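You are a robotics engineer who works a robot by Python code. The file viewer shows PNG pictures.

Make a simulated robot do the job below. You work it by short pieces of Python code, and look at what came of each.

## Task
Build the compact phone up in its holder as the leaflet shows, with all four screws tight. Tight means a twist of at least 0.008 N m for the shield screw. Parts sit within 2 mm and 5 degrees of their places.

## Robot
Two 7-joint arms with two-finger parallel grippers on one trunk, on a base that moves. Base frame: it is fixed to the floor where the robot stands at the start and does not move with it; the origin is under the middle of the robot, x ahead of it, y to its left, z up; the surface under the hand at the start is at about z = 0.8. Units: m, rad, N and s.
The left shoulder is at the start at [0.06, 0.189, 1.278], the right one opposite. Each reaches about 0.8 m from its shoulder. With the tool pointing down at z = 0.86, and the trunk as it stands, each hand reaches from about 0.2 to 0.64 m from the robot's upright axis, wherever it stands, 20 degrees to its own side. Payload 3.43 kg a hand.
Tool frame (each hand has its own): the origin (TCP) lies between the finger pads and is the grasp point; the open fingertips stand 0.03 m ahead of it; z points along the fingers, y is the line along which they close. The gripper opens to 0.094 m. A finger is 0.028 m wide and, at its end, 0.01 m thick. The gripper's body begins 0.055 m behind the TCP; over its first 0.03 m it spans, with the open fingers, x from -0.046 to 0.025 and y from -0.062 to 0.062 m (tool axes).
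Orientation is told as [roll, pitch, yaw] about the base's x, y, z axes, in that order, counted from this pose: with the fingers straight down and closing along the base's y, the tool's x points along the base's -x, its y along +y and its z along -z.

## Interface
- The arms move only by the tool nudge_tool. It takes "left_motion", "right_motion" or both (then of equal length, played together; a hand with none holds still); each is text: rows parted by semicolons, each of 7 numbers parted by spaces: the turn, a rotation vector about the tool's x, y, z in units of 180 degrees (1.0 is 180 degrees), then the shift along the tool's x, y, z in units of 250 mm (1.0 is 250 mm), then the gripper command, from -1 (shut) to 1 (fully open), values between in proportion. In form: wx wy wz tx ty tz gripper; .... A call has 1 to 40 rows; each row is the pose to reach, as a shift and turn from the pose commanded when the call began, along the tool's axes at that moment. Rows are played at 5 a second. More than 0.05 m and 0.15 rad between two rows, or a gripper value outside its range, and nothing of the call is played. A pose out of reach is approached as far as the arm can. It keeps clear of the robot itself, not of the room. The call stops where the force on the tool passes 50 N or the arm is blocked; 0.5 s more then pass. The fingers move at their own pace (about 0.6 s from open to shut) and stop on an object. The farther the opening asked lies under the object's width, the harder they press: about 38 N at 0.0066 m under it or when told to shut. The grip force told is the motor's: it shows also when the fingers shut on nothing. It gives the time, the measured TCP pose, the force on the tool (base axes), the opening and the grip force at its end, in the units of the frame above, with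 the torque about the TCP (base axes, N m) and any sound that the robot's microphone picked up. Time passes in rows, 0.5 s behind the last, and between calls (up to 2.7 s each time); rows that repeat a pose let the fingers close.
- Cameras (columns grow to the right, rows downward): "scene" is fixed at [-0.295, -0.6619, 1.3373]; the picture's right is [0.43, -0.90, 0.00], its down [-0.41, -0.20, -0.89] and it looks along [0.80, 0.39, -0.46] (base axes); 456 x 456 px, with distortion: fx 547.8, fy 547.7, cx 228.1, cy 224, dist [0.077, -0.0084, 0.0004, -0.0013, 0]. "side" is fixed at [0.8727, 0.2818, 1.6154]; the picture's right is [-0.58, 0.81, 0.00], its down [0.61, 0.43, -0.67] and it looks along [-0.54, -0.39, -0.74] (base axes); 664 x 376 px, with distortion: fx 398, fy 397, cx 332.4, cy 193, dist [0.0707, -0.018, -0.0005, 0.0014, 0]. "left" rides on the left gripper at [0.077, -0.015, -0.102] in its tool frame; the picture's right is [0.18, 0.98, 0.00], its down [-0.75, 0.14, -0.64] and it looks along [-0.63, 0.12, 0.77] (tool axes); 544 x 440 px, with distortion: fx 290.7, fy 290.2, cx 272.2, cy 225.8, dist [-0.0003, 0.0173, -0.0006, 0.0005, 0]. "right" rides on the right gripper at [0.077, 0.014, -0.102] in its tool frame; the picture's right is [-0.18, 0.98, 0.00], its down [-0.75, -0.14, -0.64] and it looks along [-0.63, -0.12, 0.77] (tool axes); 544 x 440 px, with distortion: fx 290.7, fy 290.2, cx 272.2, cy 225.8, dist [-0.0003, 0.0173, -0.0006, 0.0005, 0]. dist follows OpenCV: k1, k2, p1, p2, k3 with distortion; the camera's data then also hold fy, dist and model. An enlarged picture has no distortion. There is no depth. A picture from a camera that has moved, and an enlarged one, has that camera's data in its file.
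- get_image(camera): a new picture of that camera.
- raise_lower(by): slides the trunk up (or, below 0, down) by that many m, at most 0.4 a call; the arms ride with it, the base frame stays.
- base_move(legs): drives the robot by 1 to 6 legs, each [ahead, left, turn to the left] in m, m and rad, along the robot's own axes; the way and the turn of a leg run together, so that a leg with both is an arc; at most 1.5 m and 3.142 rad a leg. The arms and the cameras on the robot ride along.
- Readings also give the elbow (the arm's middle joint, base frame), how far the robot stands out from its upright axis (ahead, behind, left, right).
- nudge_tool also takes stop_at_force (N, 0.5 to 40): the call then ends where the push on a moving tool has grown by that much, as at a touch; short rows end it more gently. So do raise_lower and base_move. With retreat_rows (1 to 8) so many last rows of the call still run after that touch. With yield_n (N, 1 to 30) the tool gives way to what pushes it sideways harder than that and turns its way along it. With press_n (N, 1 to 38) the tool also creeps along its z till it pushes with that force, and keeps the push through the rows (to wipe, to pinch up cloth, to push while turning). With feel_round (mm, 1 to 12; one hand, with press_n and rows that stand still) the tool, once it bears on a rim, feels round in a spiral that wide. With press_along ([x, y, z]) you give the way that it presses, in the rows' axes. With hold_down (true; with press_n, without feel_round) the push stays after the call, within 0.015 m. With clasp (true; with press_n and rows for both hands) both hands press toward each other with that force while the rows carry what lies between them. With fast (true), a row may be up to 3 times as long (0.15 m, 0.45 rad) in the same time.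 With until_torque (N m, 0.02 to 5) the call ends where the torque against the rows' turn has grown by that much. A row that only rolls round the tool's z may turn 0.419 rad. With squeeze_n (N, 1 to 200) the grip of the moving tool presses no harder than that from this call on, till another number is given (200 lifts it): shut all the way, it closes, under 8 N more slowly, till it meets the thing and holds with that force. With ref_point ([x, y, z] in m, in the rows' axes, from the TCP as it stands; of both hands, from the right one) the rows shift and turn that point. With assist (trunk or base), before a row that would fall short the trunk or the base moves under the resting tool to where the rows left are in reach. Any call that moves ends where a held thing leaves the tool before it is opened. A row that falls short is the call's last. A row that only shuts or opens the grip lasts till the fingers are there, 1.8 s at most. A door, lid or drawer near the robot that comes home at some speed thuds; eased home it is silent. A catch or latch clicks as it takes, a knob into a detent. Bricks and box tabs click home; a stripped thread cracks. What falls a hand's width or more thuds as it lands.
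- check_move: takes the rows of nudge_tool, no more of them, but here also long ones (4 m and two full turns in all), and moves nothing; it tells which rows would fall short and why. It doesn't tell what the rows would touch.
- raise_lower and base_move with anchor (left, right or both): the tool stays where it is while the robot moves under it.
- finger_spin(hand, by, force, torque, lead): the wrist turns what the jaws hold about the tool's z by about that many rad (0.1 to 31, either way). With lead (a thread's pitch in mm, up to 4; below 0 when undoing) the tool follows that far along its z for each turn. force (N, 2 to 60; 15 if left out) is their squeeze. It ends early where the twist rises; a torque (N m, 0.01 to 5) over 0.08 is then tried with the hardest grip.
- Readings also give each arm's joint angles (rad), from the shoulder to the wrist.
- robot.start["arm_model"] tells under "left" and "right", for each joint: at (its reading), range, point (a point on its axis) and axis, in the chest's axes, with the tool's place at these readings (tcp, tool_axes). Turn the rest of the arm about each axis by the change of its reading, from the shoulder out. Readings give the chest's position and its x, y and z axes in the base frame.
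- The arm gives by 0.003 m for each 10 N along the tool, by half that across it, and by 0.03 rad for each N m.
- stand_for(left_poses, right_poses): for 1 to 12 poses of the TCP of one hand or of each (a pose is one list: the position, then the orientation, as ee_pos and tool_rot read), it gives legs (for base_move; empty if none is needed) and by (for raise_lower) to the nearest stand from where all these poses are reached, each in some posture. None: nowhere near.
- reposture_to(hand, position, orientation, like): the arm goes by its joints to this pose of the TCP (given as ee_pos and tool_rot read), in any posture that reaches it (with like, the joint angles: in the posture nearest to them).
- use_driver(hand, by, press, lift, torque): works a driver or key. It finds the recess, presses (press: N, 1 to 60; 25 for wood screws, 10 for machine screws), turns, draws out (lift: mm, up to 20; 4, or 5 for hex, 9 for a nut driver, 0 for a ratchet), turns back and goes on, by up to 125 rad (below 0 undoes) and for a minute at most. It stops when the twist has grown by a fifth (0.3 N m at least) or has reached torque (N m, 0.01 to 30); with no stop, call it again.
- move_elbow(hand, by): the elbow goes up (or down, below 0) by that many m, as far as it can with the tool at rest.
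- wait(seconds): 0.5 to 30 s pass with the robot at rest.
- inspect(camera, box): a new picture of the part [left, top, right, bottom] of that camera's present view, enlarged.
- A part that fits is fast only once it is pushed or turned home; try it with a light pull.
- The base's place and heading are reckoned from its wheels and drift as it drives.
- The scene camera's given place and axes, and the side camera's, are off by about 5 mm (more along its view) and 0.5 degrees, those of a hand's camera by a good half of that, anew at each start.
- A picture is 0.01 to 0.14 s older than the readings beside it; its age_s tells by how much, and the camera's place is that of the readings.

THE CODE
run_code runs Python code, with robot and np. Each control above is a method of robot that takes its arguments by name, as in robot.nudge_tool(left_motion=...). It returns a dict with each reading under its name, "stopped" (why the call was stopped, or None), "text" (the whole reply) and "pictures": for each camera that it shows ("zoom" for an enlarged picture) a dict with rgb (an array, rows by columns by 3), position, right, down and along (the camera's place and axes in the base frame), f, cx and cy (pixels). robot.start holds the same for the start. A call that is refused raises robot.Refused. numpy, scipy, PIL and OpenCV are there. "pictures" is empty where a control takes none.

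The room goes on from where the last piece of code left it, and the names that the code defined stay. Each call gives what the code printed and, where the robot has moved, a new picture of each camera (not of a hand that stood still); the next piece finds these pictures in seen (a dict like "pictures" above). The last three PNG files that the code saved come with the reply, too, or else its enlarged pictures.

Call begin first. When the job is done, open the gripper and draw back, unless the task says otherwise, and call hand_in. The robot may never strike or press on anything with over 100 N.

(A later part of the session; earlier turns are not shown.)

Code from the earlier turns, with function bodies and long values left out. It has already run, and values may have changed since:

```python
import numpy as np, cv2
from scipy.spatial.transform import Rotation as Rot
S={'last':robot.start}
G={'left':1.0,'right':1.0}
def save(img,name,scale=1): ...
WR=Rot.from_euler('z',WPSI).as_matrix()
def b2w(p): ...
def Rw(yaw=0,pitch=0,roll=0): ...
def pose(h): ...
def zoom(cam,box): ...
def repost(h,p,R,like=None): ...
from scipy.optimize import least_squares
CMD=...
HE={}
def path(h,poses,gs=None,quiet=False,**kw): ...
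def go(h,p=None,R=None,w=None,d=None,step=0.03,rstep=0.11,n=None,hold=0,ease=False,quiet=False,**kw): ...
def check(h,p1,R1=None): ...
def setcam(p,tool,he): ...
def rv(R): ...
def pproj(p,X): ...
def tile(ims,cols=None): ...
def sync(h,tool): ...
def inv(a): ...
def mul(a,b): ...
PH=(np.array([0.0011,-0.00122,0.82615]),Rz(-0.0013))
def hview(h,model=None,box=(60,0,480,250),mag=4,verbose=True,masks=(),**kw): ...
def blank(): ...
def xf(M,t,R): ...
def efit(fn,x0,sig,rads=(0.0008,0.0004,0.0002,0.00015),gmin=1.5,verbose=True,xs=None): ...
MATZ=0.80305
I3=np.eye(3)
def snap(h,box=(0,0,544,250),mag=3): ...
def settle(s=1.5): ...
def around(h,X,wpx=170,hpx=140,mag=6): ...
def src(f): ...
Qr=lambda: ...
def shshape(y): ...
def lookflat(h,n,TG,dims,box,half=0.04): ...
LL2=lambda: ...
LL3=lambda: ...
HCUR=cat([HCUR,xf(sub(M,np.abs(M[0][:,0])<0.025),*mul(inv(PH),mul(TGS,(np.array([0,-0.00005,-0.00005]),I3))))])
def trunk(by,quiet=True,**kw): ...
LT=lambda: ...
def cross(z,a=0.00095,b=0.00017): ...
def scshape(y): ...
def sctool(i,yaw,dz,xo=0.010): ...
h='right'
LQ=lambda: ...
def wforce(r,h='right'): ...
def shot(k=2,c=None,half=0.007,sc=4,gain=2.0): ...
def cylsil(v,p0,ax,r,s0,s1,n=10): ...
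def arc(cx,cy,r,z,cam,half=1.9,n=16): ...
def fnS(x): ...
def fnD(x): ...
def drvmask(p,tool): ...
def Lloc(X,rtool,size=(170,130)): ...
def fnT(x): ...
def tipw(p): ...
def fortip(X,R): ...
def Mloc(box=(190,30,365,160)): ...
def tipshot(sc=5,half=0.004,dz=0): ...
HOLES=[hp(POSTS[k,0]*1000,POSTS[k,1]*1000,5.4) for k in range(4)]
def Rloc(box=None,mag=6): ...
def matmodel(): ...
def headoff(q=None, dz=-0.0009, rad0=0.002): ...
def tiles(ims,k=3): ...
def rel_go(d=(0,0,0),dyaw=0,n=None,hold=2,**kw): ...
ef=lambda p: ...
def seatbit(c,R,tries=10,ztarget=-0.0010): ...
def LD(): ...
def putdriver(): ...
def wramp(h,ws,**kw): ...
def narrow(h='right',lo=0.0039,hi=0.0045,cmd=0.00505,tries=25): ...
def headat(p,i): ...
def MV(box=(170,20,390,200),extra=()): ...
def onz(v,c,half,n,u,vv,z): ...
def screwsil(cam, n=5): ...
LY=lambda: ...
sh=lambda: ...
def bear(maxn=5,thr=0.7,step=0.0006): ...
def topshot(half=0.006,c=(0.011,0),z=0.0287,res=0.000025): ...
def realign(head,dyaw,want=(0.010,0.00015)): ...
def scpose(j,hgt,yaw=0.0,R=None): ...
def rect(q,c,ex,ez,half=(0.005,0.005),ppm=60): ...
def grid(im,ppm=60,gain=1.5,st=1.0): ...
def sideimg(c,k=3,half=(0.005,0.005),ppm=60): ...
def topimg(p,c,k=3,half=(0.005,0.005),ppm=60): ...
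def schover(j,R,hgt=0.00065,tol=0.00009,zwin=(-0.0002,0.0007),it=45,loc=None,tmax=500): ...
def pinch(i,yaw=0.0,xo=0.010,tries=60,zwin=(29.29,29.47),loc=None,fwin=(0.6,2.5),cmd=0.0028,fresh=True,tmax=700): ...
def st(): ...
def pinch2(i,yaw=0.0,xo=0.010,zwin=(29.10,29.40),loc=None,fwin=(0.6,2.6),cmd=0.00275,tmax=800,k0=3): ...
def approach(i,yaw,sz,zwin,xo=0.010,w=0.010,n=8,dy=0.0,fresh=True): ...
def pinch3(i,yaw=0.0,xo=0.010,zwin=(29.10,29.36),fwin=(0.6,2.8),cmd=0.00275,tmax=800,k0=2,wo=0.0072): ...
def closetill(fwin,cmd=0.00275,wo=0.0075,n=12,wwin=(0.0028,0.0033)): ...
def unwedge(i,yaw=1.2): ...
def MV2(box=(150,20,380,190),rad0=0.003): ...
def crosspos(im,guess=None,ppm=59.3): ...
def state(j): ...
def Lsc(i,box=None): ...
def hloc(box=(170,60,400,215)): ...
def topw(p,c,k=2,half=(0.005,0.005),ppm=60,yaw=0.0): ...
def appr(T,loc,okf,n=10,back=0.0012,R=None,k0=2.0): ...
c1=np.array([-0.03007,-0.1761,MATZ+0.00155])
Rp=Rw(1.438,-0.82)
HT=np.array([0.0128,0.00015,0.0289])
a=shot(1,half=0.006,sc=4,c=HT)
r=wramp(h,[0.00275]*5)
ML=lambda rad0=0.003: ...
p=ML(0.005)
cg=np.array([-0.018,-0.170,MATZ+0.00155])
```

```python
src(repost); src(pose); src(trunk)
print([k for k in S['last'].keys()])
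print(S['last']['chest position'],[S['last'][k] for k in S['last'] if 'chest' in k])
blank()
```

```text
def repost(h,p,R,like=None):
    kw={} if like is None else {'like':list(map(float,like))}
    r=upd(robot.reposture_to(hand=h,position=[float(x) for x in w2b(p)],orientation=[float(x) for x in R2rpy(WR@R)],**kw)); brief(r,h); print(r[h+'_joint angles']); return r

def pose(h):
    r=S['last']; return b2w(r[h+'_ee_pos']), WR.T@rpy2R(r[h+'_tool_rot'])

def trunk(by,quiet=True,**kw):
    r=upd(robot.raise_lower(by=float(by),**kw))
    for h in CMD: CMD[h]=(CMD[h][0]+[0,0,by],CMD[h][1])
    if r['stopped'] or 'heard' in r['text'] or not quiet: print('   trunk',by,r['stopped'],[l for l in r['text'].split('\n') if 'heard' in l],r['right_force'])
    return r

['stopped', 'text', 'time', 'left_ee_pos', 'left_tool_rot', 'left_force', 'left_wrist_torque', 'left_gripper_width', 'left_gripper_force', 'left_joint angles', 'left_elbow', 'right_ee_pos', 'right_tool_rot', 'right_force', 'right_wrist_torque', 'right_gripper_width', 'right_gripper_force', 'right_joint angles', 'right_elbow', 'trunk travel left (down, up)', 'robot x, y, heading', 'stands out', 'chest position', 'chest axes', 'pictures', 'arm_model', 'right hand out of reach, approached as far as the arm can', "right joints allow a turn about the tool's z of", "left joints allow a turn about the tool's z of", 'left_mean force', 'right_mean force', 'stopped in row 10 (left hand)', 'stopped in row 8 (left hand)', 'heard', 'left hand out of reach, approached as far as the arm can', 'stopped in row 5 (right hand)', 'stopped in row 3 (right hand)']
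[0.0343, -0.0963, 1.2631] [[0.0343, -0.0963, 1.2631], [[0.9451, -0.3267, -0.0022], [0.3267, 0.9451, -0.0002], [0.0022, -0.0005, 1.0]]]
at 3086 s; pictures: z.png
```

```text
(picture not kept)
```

```python
def armfk(hh,q,dz=0.0):
    A=robot.start['arm_model'][hh]; cp=np.array(S['last']['chest position'])+[0,0,dz]; CA=np.array(S['last']['chest axes']).T
    Rr=np.eye(3); tt=np.zeros(3); pts=[]
    for j in range(7):
        pj=Rr@np.array(A['point'][j])+tt; aj=Rr@np.array(A['axis'][j]); pts.append(pj)
        Rj=Rot.from_rotvec(aj/np.linalg.norm(aj)*(q[j]-A['at'][j])).as_matrix(); Rr=Rj@Rr; tt=Rj@(tt-pj)+pj
    t=Rr@np.array(A['tcp'])+tt; Rt=Rr@np.array(A['tool_axes']).T
    return b2w(cp+CA@t),WR.T@CA@Rt,np.array([b2w(cp+CA@x) for x in pts])
q0=np.array(S['last']['right_joint angles']); t,Rr,pts=armfk(h,q0); print(np.round((t-pose(h)[0])*1000,1),np.round(rv(Rr@pose(h)[1].T),3)); print(np.round(pts*1000))
RG=np.array(robot.start['arm_model'][h]['range'])
def armik(hh,T,qs,dz=0.0,mar=0.12):
    def f(q):
        t,R,_=armfk(hh,q,dz); mid=RG.mean(1); hw=(RG[:,1]-RG[:,0])/2
        return np.r_[(t-T[0])*100,rv(R@T[1].T)*20,0.15*((q-mid)/hw)**3]
    s=least_squares(f,np.clip(qs,RG[:,0]+mar+1e-3,RG[:,1]-mar-1e-3),bounds=(RG[:,0]+mar,RG[:,1]-mar)); return s.x,np.linalg.norm(s.fun[:6])
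for yw in (-1.3,-1.57,-1.9,-2.2):
    R=Rw(yw,1.3); T=(HOLES[2]+[0,0,0.004]-R@[-0.0145,0,0.029],R)
    for qs in ([0.3,0.8,1,1,1,0.8,0],[0.3,0.8,1,1,-2,-1.2,-2.5],[0.3,0.8,1,1,-2,-1.2,2.5]):
        for dz in (0,-0.12):
            q,e=armik(h,T,np.array(qs,float),dz)
            if e<0.1: print(yw,dz,np.round(q,2),'elbow',np.round(armfk(h,q,dz)[2][3]*1000),'wrist',np.round(armfk(h,q,dz)[2][5]*1000))
blank()
```

```text
[ 0.7 -0.2  0.1] [-0.002 -0.003  0.003]
[[-346. -182. 1164.]
 [-346. -181. 1264.]
 [-225. -188. 1367.]
 [ -66. -197. 1336.]
 [ -26. -200. 1251.]
 [ -16. -200. 1067.]
 [ -16. -200.  997.]]
-1.3 0 [ 0.22  1.68  0.39  0.61 -2.12 -1.53 -2.74] elbow [ -72. -242. 1139.] wrist [  76. -275.  912.]
-1.3 -0.12 [ 0.22  1.03  0.96  0.63 -2.12 -1.56 -2.68] elbow [ -85. -239. 1129.] wrist [  76. -275.  912.]
-1.57 0 [ 0.28  1.43  0.86  0.52 -1.92 -1.4  -2.81] elbow [-101. -250. 1156.] wrist [  17. -283.  912.]
-1.57 -0.12 [ 0.28  0.82  1.21  0.72 -1.92 -1.42 -2.77] elbow [-112. -247. 1150.] wrist [  17. -283.  912.]
-1.9 0 [ 0.3   1.21  1.36  0.31 -1.61 -1.3  -2.88] elbow [-151. -241. 1166.] wrist [ -55. -271.  912.]
-1.9 -0.12 [ 0.3   0.57  1.54  0.78 -1.61 -1.3  -2.88] elbow [-150. -241. 1166.] wrist [ -55. -271.  912.]
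-2.2 0 [ 0.25  1.67  0.13  1.7  -1.12 -1.45  2.8 ] elbow [ -51. -256. 1177.] wrist [-114. -241.  912.]
-2.2 -0.12 [ 0.25  1.2   0.31  2.02 -1.12 -1.46  2.79] elbow [ -47. -257. 1176.] wrist [-114. -241.  912.]
at 3086 s; pictures: z.png
```

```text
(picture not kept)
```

```python
c2=np.array([-0.02157,-0.1713,MATZ+0.00155]); Rl=Rw(-1.10); HT=np.array([-0.0108,0.00015,0.0288])
T=(c2-Rl@HT,Rl)
go(h,T[0]+[0,0,0.02],Rl,step=0.01,hold=1,quiet=True,w=0.016); go(h,T[0]+[0,0,0.005],Rl,step=0.004,hold=4,quiet=True); p=ML(); sync(h,(p['tool'][0],Rl)); print(p['q_fit'],efit.n)
p=appr(T,ML,lambda e,F:-0.45<e[2]<0.15 and np.hypot(*e[:2])<0.45 and F[2]<0.8)
print(np.round(mul(inv(p['tool']),(c2,I3))[0]*1000,2))
save(tile([shot(2,half=0.008,sc=4,c=HT),grid(topw(p,c2,yaw=-1.10),gain=2.5)]),'a.png')
```

```text
0.925 40
  e [0.46 0.41 0.53] [-0.  -0.5  0. ] 0.95
  e [-0.31 -0.39  0.14] [-0.1  0.  -0. ] 0.95
  e [ 0.01 -0.37 -0.58] [0.  0.2 0.4] 0.95
  e [ 0.08 -0.42  0.22] [-0.1 -0.  -0.2] 1.00
  e [ 0.04 -0.5   0.17] [ 0.1  0.1 -0. ] 0.97
  e [0.36 0.47 0.3 ] [-0.  -0.2  0.2] 0.95
  e [ 0.16  0.19 -0.33] [-0.1 -0.   0.2] 0.93
[-10.96  -0.15  28.44]
at 3101 s; pictures: scene, right, side, a.png
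```

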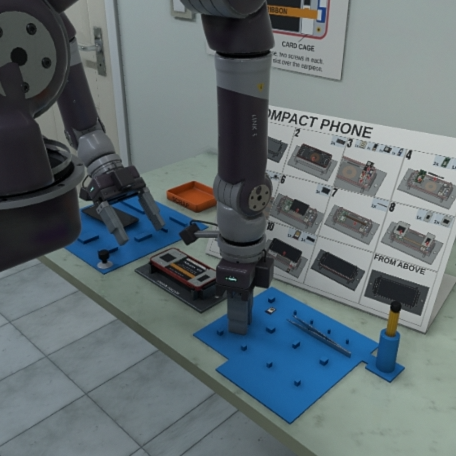

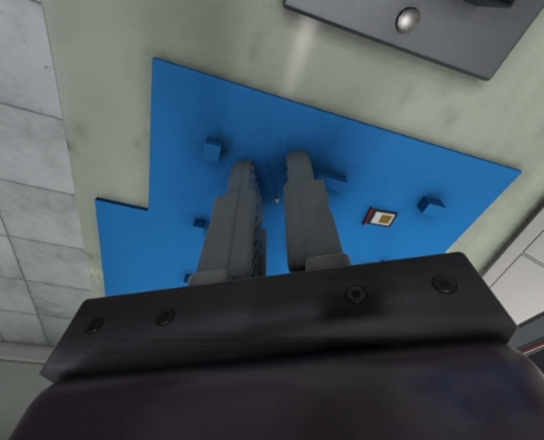

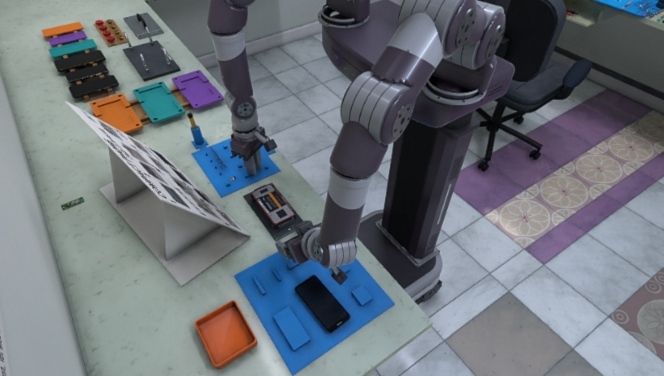

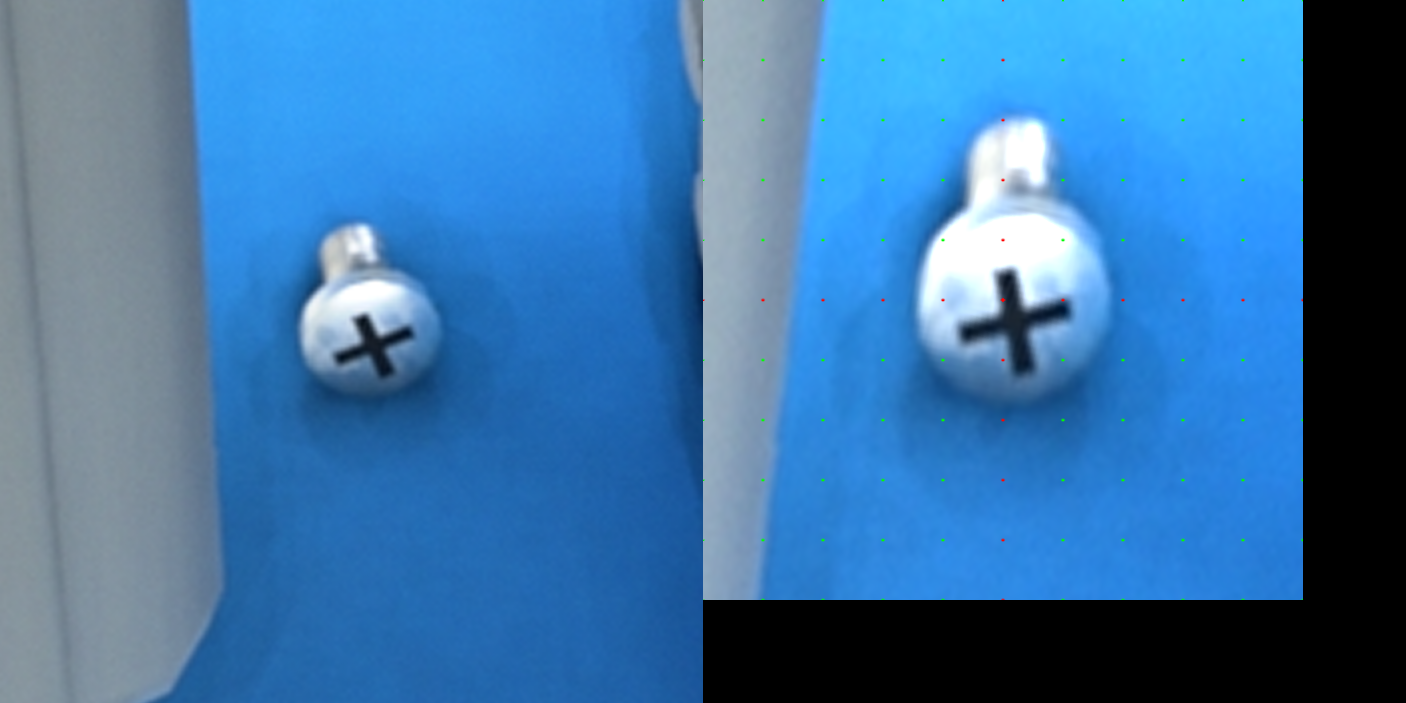

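```python
r=wramp(h,[0.0075]*4); print(r[h+'_gripper_width'])
p=ML(); print(np.round(mul(inv(p['tool']),(c2,I3))[0]*1000,2))
r=wramp(h,[0.00275]*5); print(r[h+'_gripper_width'],r[h+'_gripper_force'],settle(0.5)[h+'_gripper_force'],settle(0.5)[h+'_gripper_force'],np.round(wforce(S['last']),1))
p=ML(); print(np.round(mul(inv(p['tool']),(c2,I3))[0]*1000,2))
save(shot(2,half=0.012,sc=3,c=HT),'a.png')
```

```text
0.0082
[-10.7   -0.32  29.03]
0.0029 3.1 3.2 3.1 [0.1 0.2 0.2]
[-10.66  -0.15  28.8 ]
at 3105 s; pictures: scene, right, side, a.png
```

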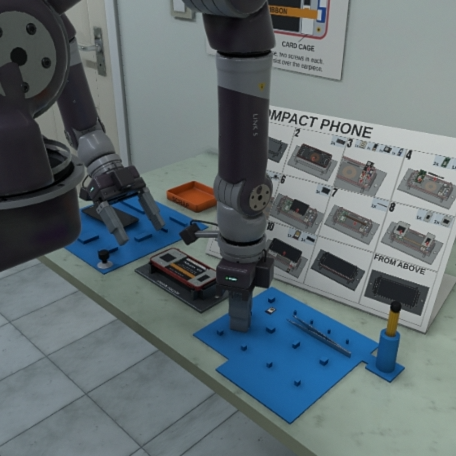

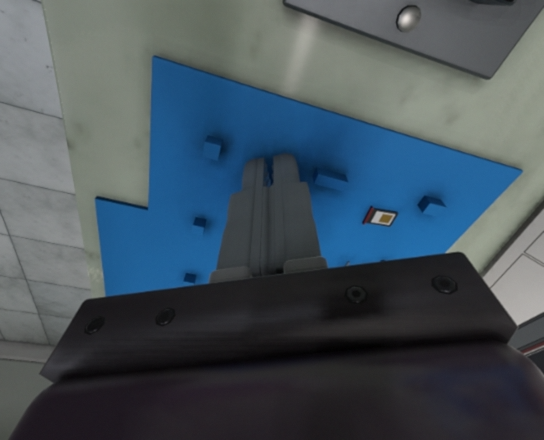

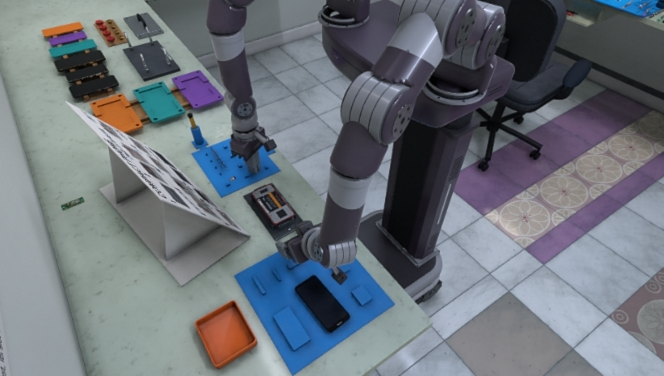

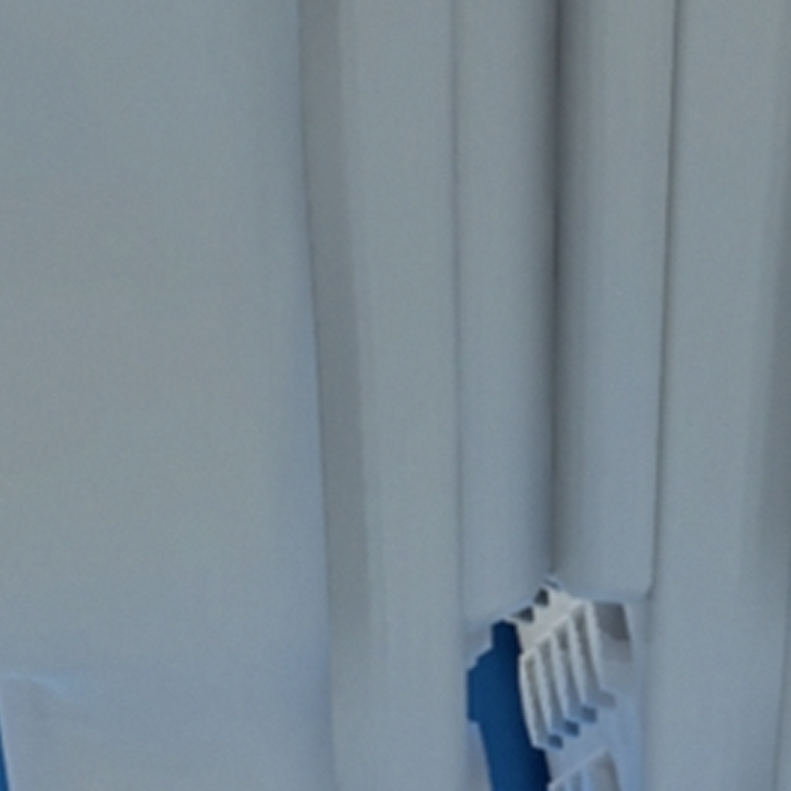

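```python
go(h,d=[0,0,0.02],step=0.008,ease=True,hold=2,quiet=True); print(S['last'][h+'_gripper_force'],S['last'][h+'_gripper_width'])
go(h,[0.0,-0.17,0.885],Rw(0.3),step=0.01,rstep=0.07,ease=True,quiet=True)
Ry=Rw(1.76)
go(h,[0.05,-0.11,0.885],Ry,step=0.01,rstep=0.07,ease=True,quiet=True)
go(h,[0.052,0.02,0.885],Ry,step=0.012,ease=True,hold=4,quiet=True); print(S['last'][h+'_gripper_force'])
def gapview(ct,ex_t,ez_t,half=0.007,k=5,t=None):
    t=pose(h) if t is None else t; X=mul(t,(np.array(ct,float),I3))[0]; ims=[]
    for i in range(k):
        q=zoom('left',around('left',X,88,70)); q['rd']=pose('left'); q=setcam(q,(CMD['left'][0],q['rd'][1]),HE['left']); ims.append(rect(q,X,t[1]@np.array(ex_t,float),t[1]@np.array(ez_t,float),(half,half),60))
    v=t[1].T@(q['position']-X); print('view dir in tool',np.round(v/np.linalg.norm(v),3),np.round(np.linalg.norm(v),3)); return np.mean(ims,0)
save(grid(gapview([-0.012,0,0.029],[0,1,0],[0,0,-1]),gain=2.0),'a.png')
```

```text
3.6 0.0029
3.5
view dir in tool [-0.998 -0.004 -0.064] 0.248
at 3120 s; pictures: scene, right, side, a.png
```

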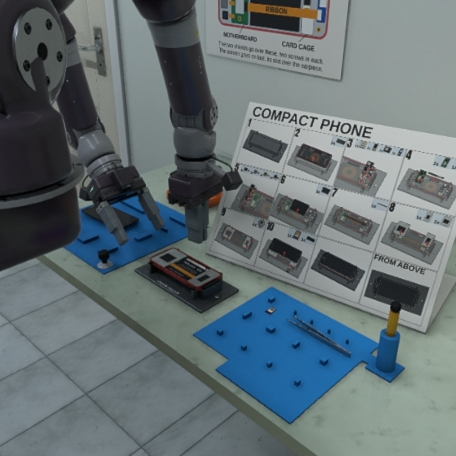

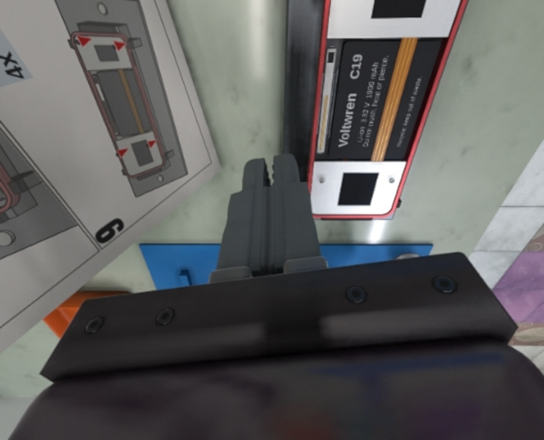

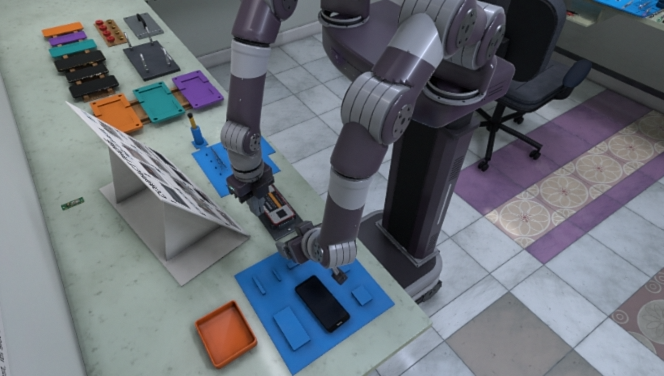

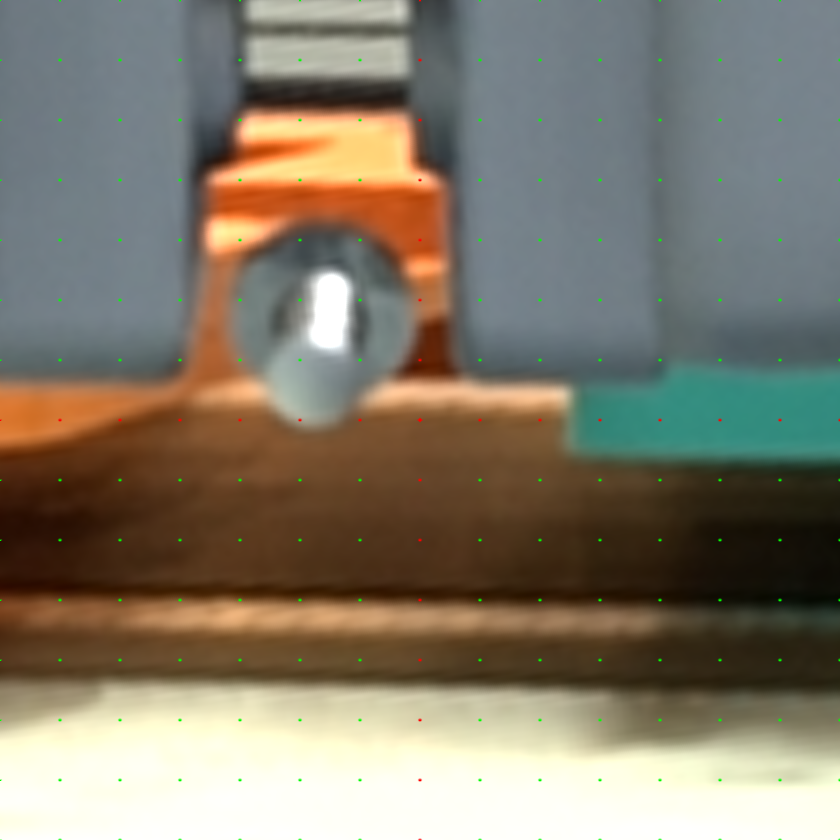

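```python
ST=np.array([-0.01375,0.00003,0.02997])
go(h,[0.04,-0.10,0.90],Ry,step=0.015,ease=True,quiet=True)
go(h,[-0.02,-0.17,1.0],Ry,step=0.015,ease=True,hold=2,quiet=True)
RH=Rw(-1.70,1.257); TH=(np.array([-0.0,-0.11,0.96]),RH)
q0=np.array(S['last']['right_joint angles']); q1,e=armik(h,TH,np.array([0.3,1.3,1.1,0.4,-1.75,-1.35,-2.85])); print(q0,np.round(q1,2),e,S['last'][h+'_gripper_force'])
qf,e=armik(h,scpose(2,0.001,R=RH),q1); print(np.round(qf,2),e,np.round(armfk(h,qf)[2][[3,5]]*1000))
for s_ in np.linspace(0,1,7):
    t,Rr,pts=armfk(h,q0+(q1-q0)*s_); print(np.round(t*1000),'cam',np.round((t+Rr@[0.085,0.014,-0.11])*1000),'wrist',np.round(pts[5]*1000),'elbow',np.round(pts[3]*1000))
blank()
```

```text
[-0.028  0.389  0.682  1.787  0.009  0.276 -1.733] [ 0.37  0.77  1.27  0.82 -1.88 -1.33 -2.87] 0.0012942053730407577 2.9
[ 0.29  1.3   1.06  0.5  -1.8  -1.31 -2.85] 0.0011270819627135047 [[-115. -249. 1169.]
 [ -12. -279.  918.]]
[ -20. -170. 1001.] cam [ -19. -257. 1111.] wrist [ -21. -171. 1206.] elbow [-130. -174. 1457.]
[  48. -195.  979.] cam [  55. -271. 1096.] wrist [  -7. -193. 1176.] elbow [-115. -189. 1427.]
[ 100. -195.  967.] cam [ 108. -260. 1090.] wrist [   1. -216. 1145.] elbow [-106. -205. 1396.]
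[ 123. -175.  960.] cam [ 129. -233. 1087.] wrist [   3. -240. 1114.] elbow [-103. -222. 1364.]
[ 112. -147.  957.] cam [ 113. -203. 1084.] wrist [  -1. -263. 1082.] elbow [-105. -238. 1333.]
[  69. -121.  956.] cam [  67. -186. 1080.] wrist [ -10. -284. 1052.] elbow [-113. -253. 1303.]
[   0. -110.  960.] cam [   4. -190. 1075.] wrist [ -25. -303. 1023.] elbow [-125. -265. 1274.]
at 3125 s; pictures: scene, right, side, z.png
```

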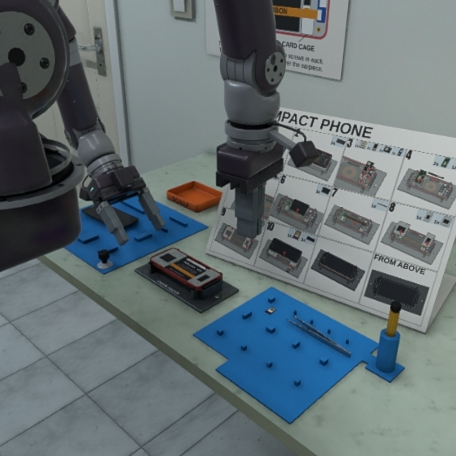

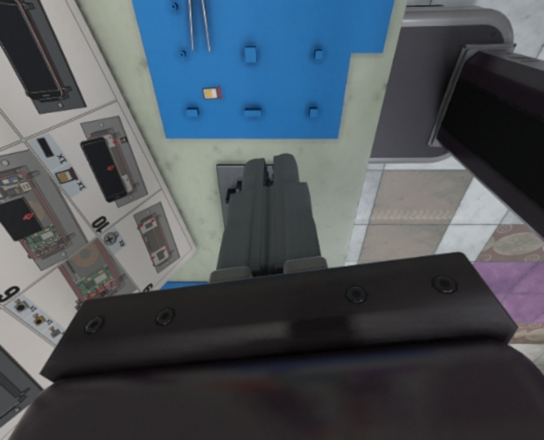

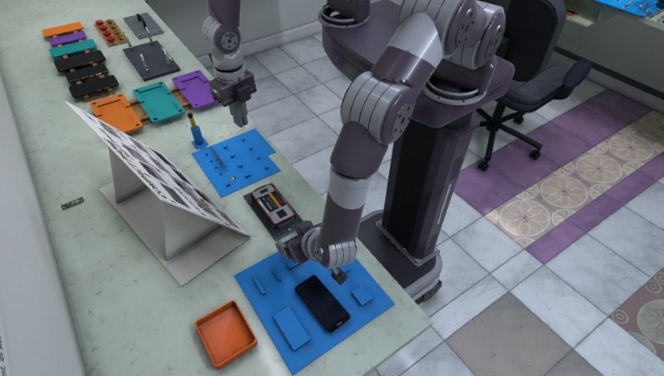

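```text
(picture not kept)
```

```python
go(h,[-0.05,-0.18,1.02],Ry,step=0.015,ease=True,hold=2,quiet=True)
TH=(np.array([-0.035,-0.12,0.99]),RH)
q0=np.array(S['last']['right_joint angles']); q1,e=armik(h,TH,q1); print(q0,np.round(q1,2),e)
print([np.round(armfk(h,q0+(q1-q0)*s_)[0]*1000).tolist() for s_ in np.linspace(0,1,7)])
assert e<0.05
r=repost(h,*TH,like=q1); CMD[h]=pose(h); print(np.round(CMD[h][0]*1000,1),np.round(rv(CMD[h][1]@RH.T),3),r[h+'_gripper_force'],r[h+'_gripper_width'],r['stopped'])
print(np.round(pose('left')[0]*1000,1),r['chest position'])
blank()
```

```text
[ 0.002  0.265  0.702  1.916  0.01   0.251 -1.765] [ 0.44  0.53  1.46  0.89 -1.94 -1.35 -2.88] 0.004182420894825334
[[-50.0, -180.0, 1021.0], [18.0, -206.0, 1001.0], [69.0, -207.0, 990.0], [92.0, -187.0, 985.0], [81.0, -158.0, 983.0], [36.0, -132.0, 984.0], [-35.0, -120.0, 990.0]]
Traceback (most recent call last):
  File "code267", line 6, in <module>
    r=repost(h,*TH,like=q1); CMD[h]=pose(h); print(np.round(CMD[h][0]*1000,1),np.round(rv(CMD[h][1]@RH.T),3),r[h+'_gripper_force'],r[h+'_gripper_width'],r['stopped'])
  File "code16", line 5, in repost
    r=upd(robot.reposture_to(hand=h,position=[float(x) for x in w2b(p)],orientation=[float(x) for x in R2rpy(WR@R)],**kw)); brief(r,h); print(r[h+'_joint angles']); return r
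          ~~~~~~~~~~~~~~~~~~^^^^^^^^^^^^^^^^^^^^^^^^^^^^^^^^^^^^^^^^^^^^^^^^^^^^^^^^^^^^^^^^^^^^^^^^^^^^^^^^^^^^^^^^^^^^^
Refused: it found no way there; nothing moved
at 3127 s; pictures: scene, right, side
```

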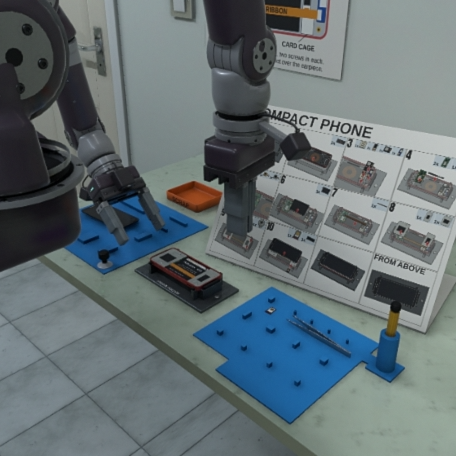

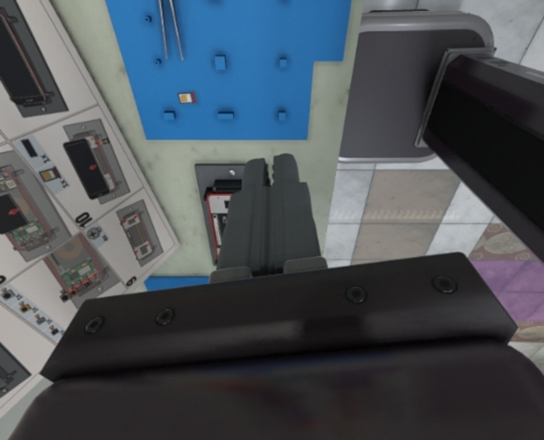

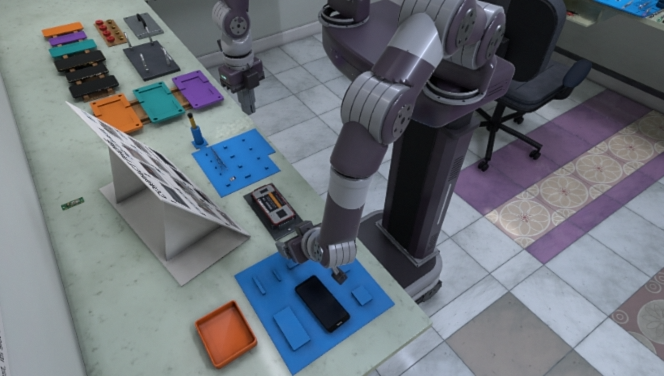

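```python
def checkpath(h,poses):
    p0,Ra=CMD[h]; rows=[list(Rot.from_matrix(Ra.T@R).as_rotvec()/np.pi)+list(Ra.T@(np.array(p)-p0)/0.25)+[G[h]] for p,R in poses]
    return robot.check_move(**{h+'_motion':'; '.join(' '.join('%.7f'%x for x in q) for q in rows)})['text']
def jpath(qs,n):
    P=[]
    for a,b in zip(qs[:-1],qs[1:]):
        for s_ in np.linspace(0,1,n+1)[1:]: P.append(armfk(h,np.array(a)+(np.array(b)-np.array(a))*s_)[:2])
    return P
print(checkpath(h,jpath([q0,q1],30)))
qm=q0.copy(); qm[5]=-0.45; qm[6]=-2.4
print(checkpath(h,jpath([q0,qm,q1],18)))
blank()
```

```text
every row is in reach
every row is in reach
at 3127 s; pictures: scene, side, z.png
```

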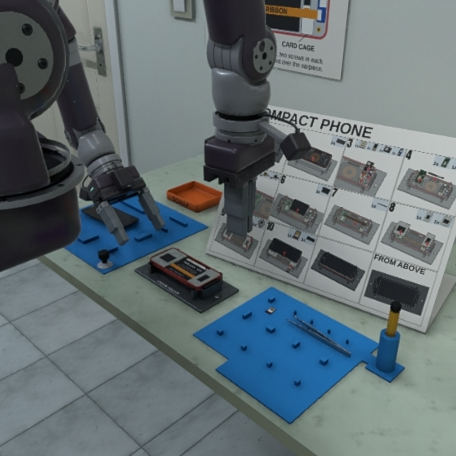

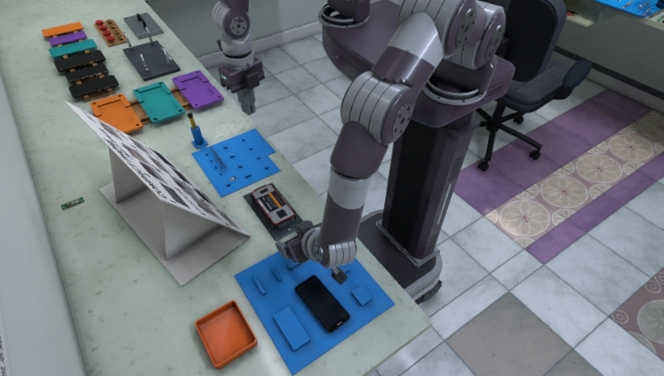

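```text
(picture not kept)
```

```python
P1=jpath([q0,qm],14); P2=jpath([qm,q1],30)
print(max(p[0][0] for p in P1+P2),min(p[0][2] for p in P1+P2))
r=path(h,P1+[P1[-1]]*2,quiet=True); print(r['right_joint angles'],r['stopped'])
assert not r['stopped'] and r['right_joint angles'][5]<-0.2
r=path(h,P2+[P2[-1]]*3,quiet=True); print(r['right_joint angles'],r['stopped'],r[h+'_gripper_force'],r[h+'_gripper_width'])
print(np.round(pose(h)[0]*1000,1),np.round(rv(pose(h)[1]@RH.T),3)); print(check(h,scpose(2,0.02,R=RH)[0],RH))
blank()
```

```text
0.1275446029346307 0.9900034463942854
[0.007, 0.183, 0.82, 1.845, -0.003, -0.414, -2.393] None
[0.442, 0.689, 1.098, 1.243, -1.906, -1.297, -3.033] None 3.4 0.0029
[ -36.5 -122.   989.8] [ 0.002 -0.002 -0.004]
every row is in reach
at 3137 s; pictures: scene, right, side, z.png
```

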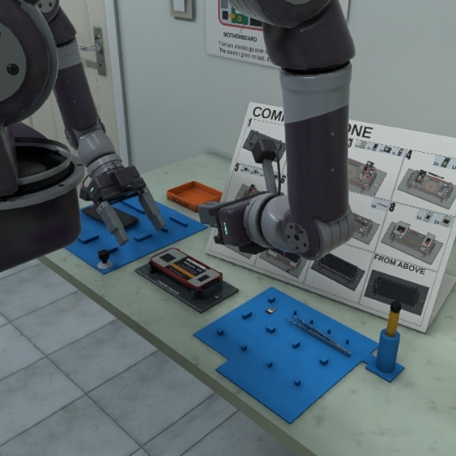

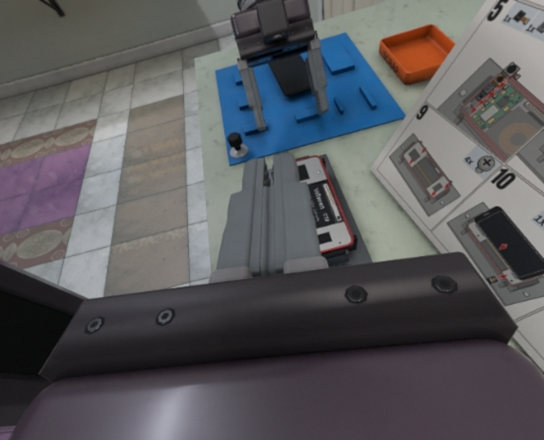

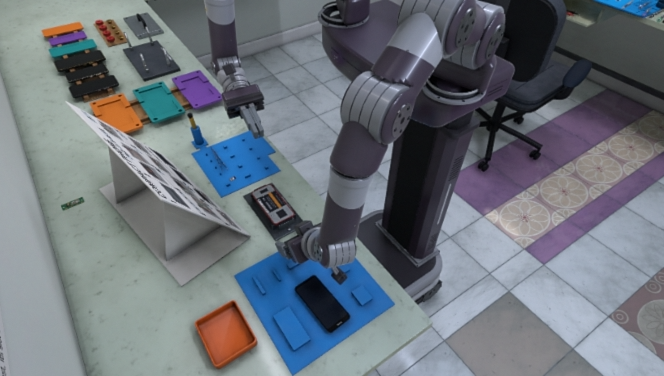

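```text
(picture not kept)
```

```python
T=scpose(2,0.06,R=RH); r=go(h,*T,step=0.012,ease=True,hold=2,quiet=True); print(r['right_joint angles'])
T=scpose(2,0.015,R=RH); r=go(h,*T,step=0.005,hold=4,quiet=True,stop_at_force=5); print(r['right_joint angles'],r[h+'_gripper_force'])
p=hview(h,HCUR,box=(130,40,400,230),mag=4,rad0=0.005); print(p['q_fit'],np.round(efit.sd*1000,2))
o=np.clip(p['rgb']*1.3,0,255).astype(np.uint8).copy()
for u,v in pproj(p,xf(HCUR,*PH)[0])[0]:
    if 0<u<o.shape[1] and 0<v<o.shape[0]: cv2.circle(o,(int(u),int(v)),1,(0,255,0),-1)
save(o[::-1,::-1],'a.png')
LTOOL=(CMD['left'][0].copy(),pose('left')[1]); LOFF=np.zeros(3)
save(grid(sideimg(HOLES[2]+[0,0,0.008],half=(0.012,0.014),ppm=30),30),'b.png')
```

```text
[0.29, 1.065, 0.972, 0.932, -1.775, -1.292, -2.965]
[0.29, 1.272, 0.897, 0.791, -1.777, -1.293, -2.958] 3.1
   cam inl 267/468 tool [ 12.64 -85.46 868.69] [ 0.0113  1.2628 -1.6916] -cmd [-0.73 -0.01 -0.19] [ 5.3 -4.2 -2.3]
0.5705128205128205 [0.03 0.02 0.04 0.2  0.36 0.16]
at 3142 s; pictures: scene, right, side, a.png, b.png
```

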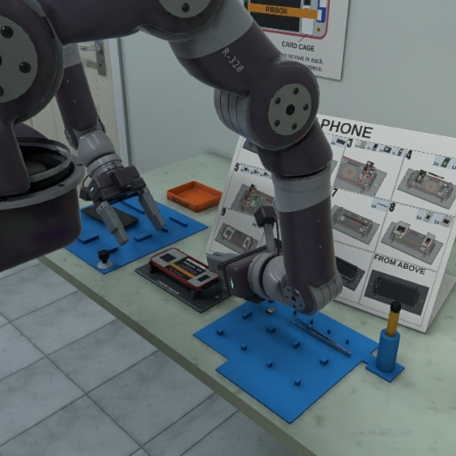

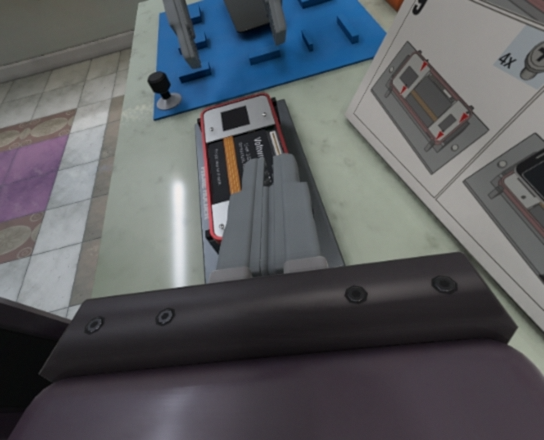

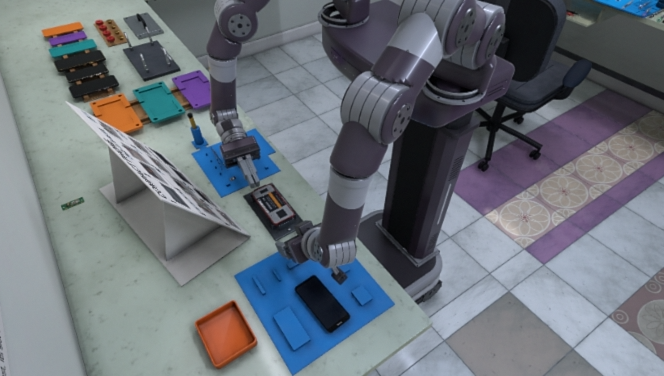

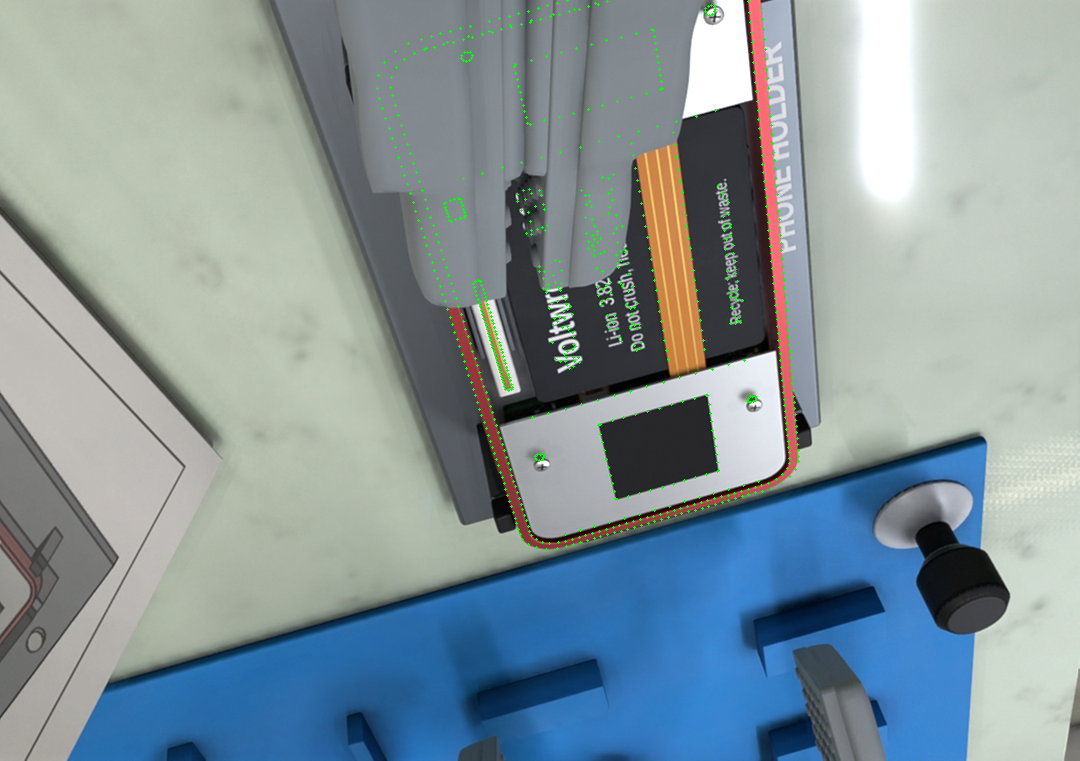

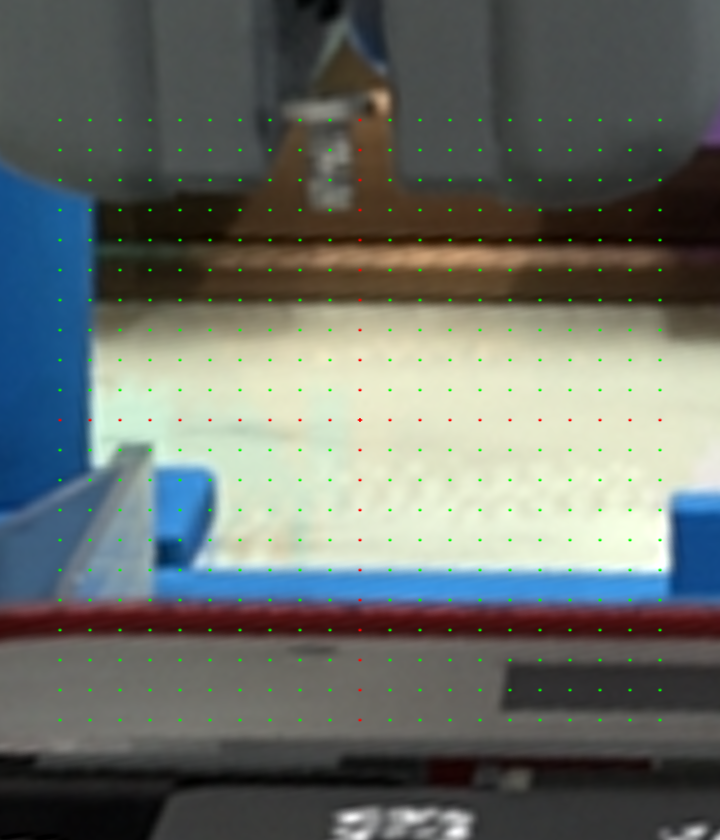

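```python
sync(h,p['tool'])
def hloc(box=(185,85,330,245)): return hview(h,HCUR,box=box,mag=5.4,rad0=0.0015,verbose=False)
T=scpose(2,0.0035,R=RH); r=go(h,*T,step=0.003,hold=4,quiet=True,stop_at_force=5)
p=hloc(); e=(mul(p['tool'],(ST,I3))[0]-HOLES[2])*1000; print(p['q_fit'],efit.n,np.round(efit.sd*1000,2),np.round(e,2),np.round(rv(p['tool'][1]@RH.T)*1000,1),r['right_joint angles'])
p2=hloc(); print(np.round((mul(p2['tool'],(ST,I3))[0]-HOLES[2])*1000,2))
LOFF=sideimg.ex*(-48/30000)+np.array([0,0,10/30000])
a=sideimg(HOLES[2]+[0,0,0.002],half=(0.006,0.006),k=6); print(sideimg.ex,sideimg.el)
save(grid(a,gain=1.8),'a.png')
```

```text
0.6471663619744058 547 [0.02 0.02 0.03 0.17 0.38 0.12] [0.53 0.4  4.13] [-4.6  5.5  8.7] [0.286, 1.326, 0.866, 0.752, -1.789, -1.292, -2.936]
[0.53 0.41 4.13]
[-0.9993 -0.0372  0.    ] 0.11507266373385286
at 3144 s; pictures: scene, right, side, a.png
```

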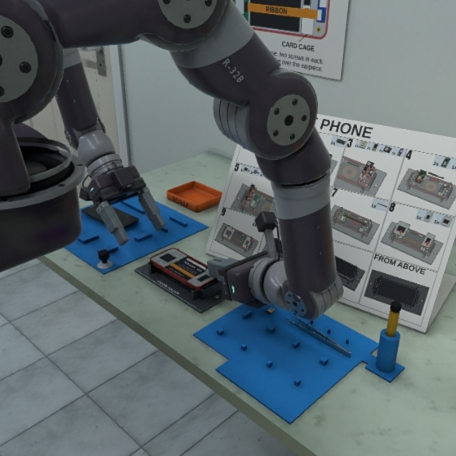

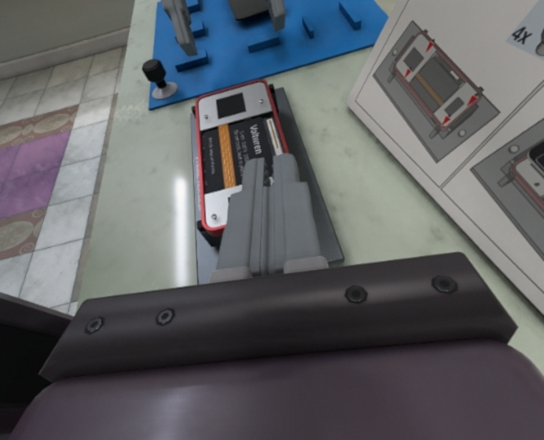

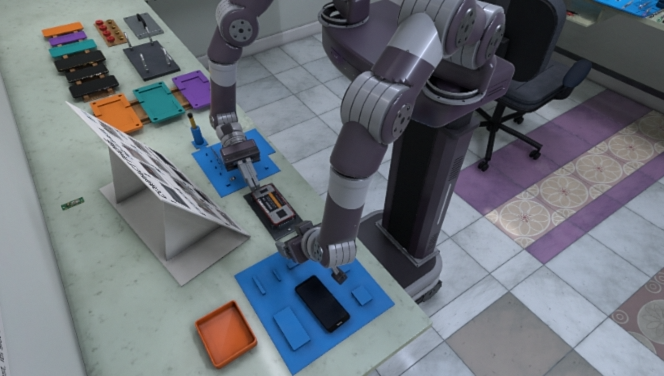

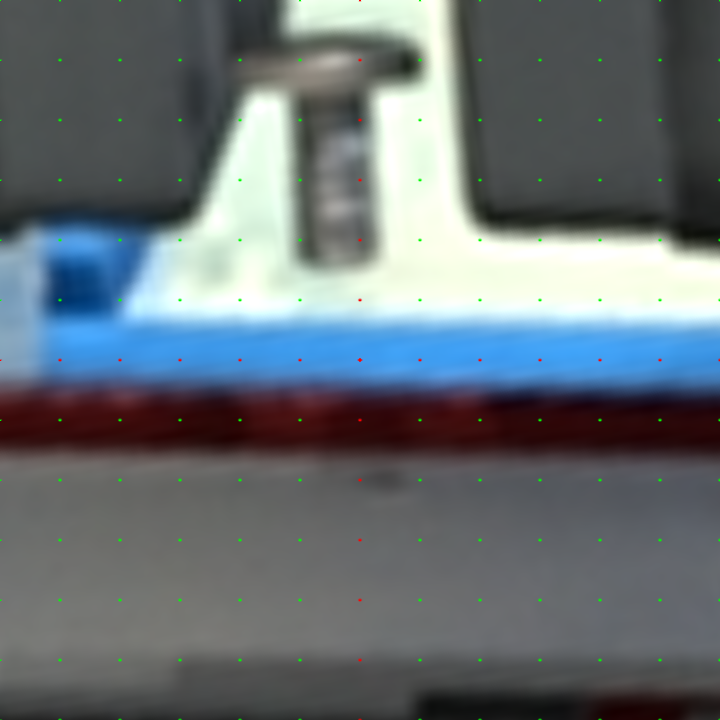

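```python
ST=np.array([-0.0143,-0.00013,0.02997])
sync(h,(p['tool'][0],p['tool'][1]))
go(h,*scpose(2,0.0025,R=RH),n=2,hold=4,quiet=True); p=hloc(); print(np.round((mul(p['tool'],(ST,I3))[0]-HOLES[2])*1000,2),np.round(rv(p['tool'][1]@RH.T)*1000,1))
p=schover(2,RH,hgt=0.0010,tol=0.00013,zwin=(0.0000,0.0012),loc=hloc,tmax=800); print(S['last'][h+'_gripper_force'],np.round(wforce(settle(0.6)),1))
a=sideimg(HOLES[2]+[0,0,0.002],half=(0.006,0.006),k=6)
save(grid(a,gain=1.8),'a.png')
```

```text
[-0.06  0.3   2.67] [ 1.8  1.2 -0.2]
[[0.46, -0.39, 0.85], [-0.62, -0.01, 1.24], [-0.14, 0.0, 1.49], [-0.12, -0.07, 0.85], ['again', -0.12, -0.08, 0.85]]
3.7 [0.4 0.2 0. ]
at 3155 s; pictures: scene, side, a.png
```

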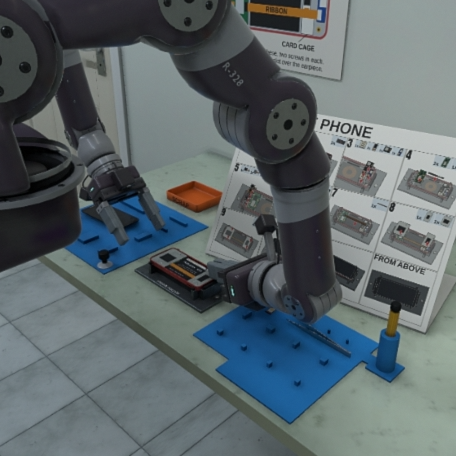

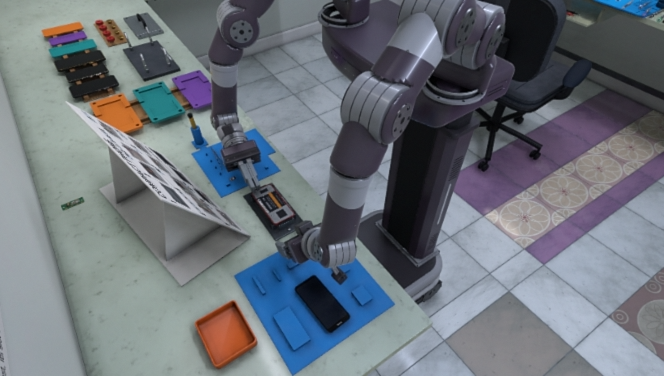

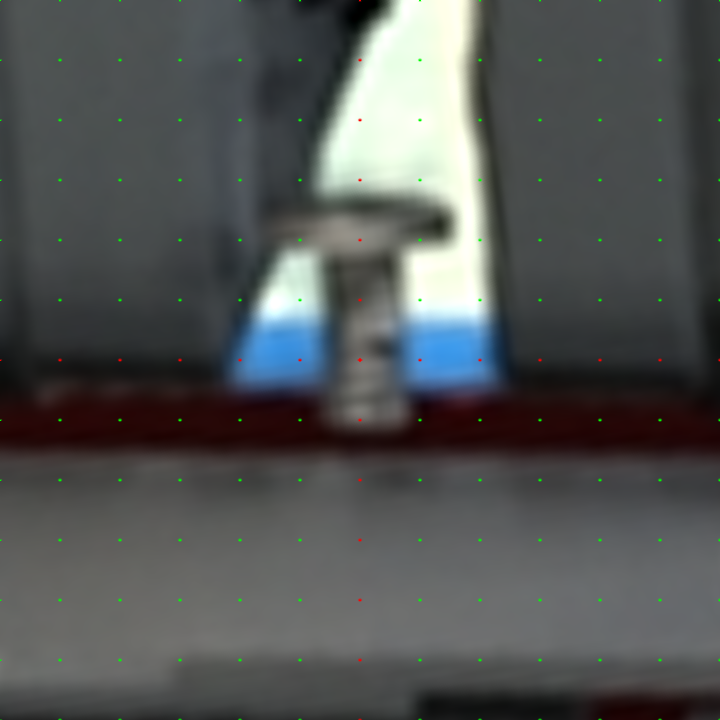

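```python
r=wramp(h,[0.0072]*4); print(r[h+'_gripper_width'],[l for l in r['text'].split('\n') if 'heard' in l])
a=sideimg(HOLES[2]+[0,0,0.002],half=(0.008,0.006),k=4)
save(grid(a,gain=1.8),'a.png')
```

```text
0.0077 []
at 3157 s; pictures: scene, right, side, a.png
```

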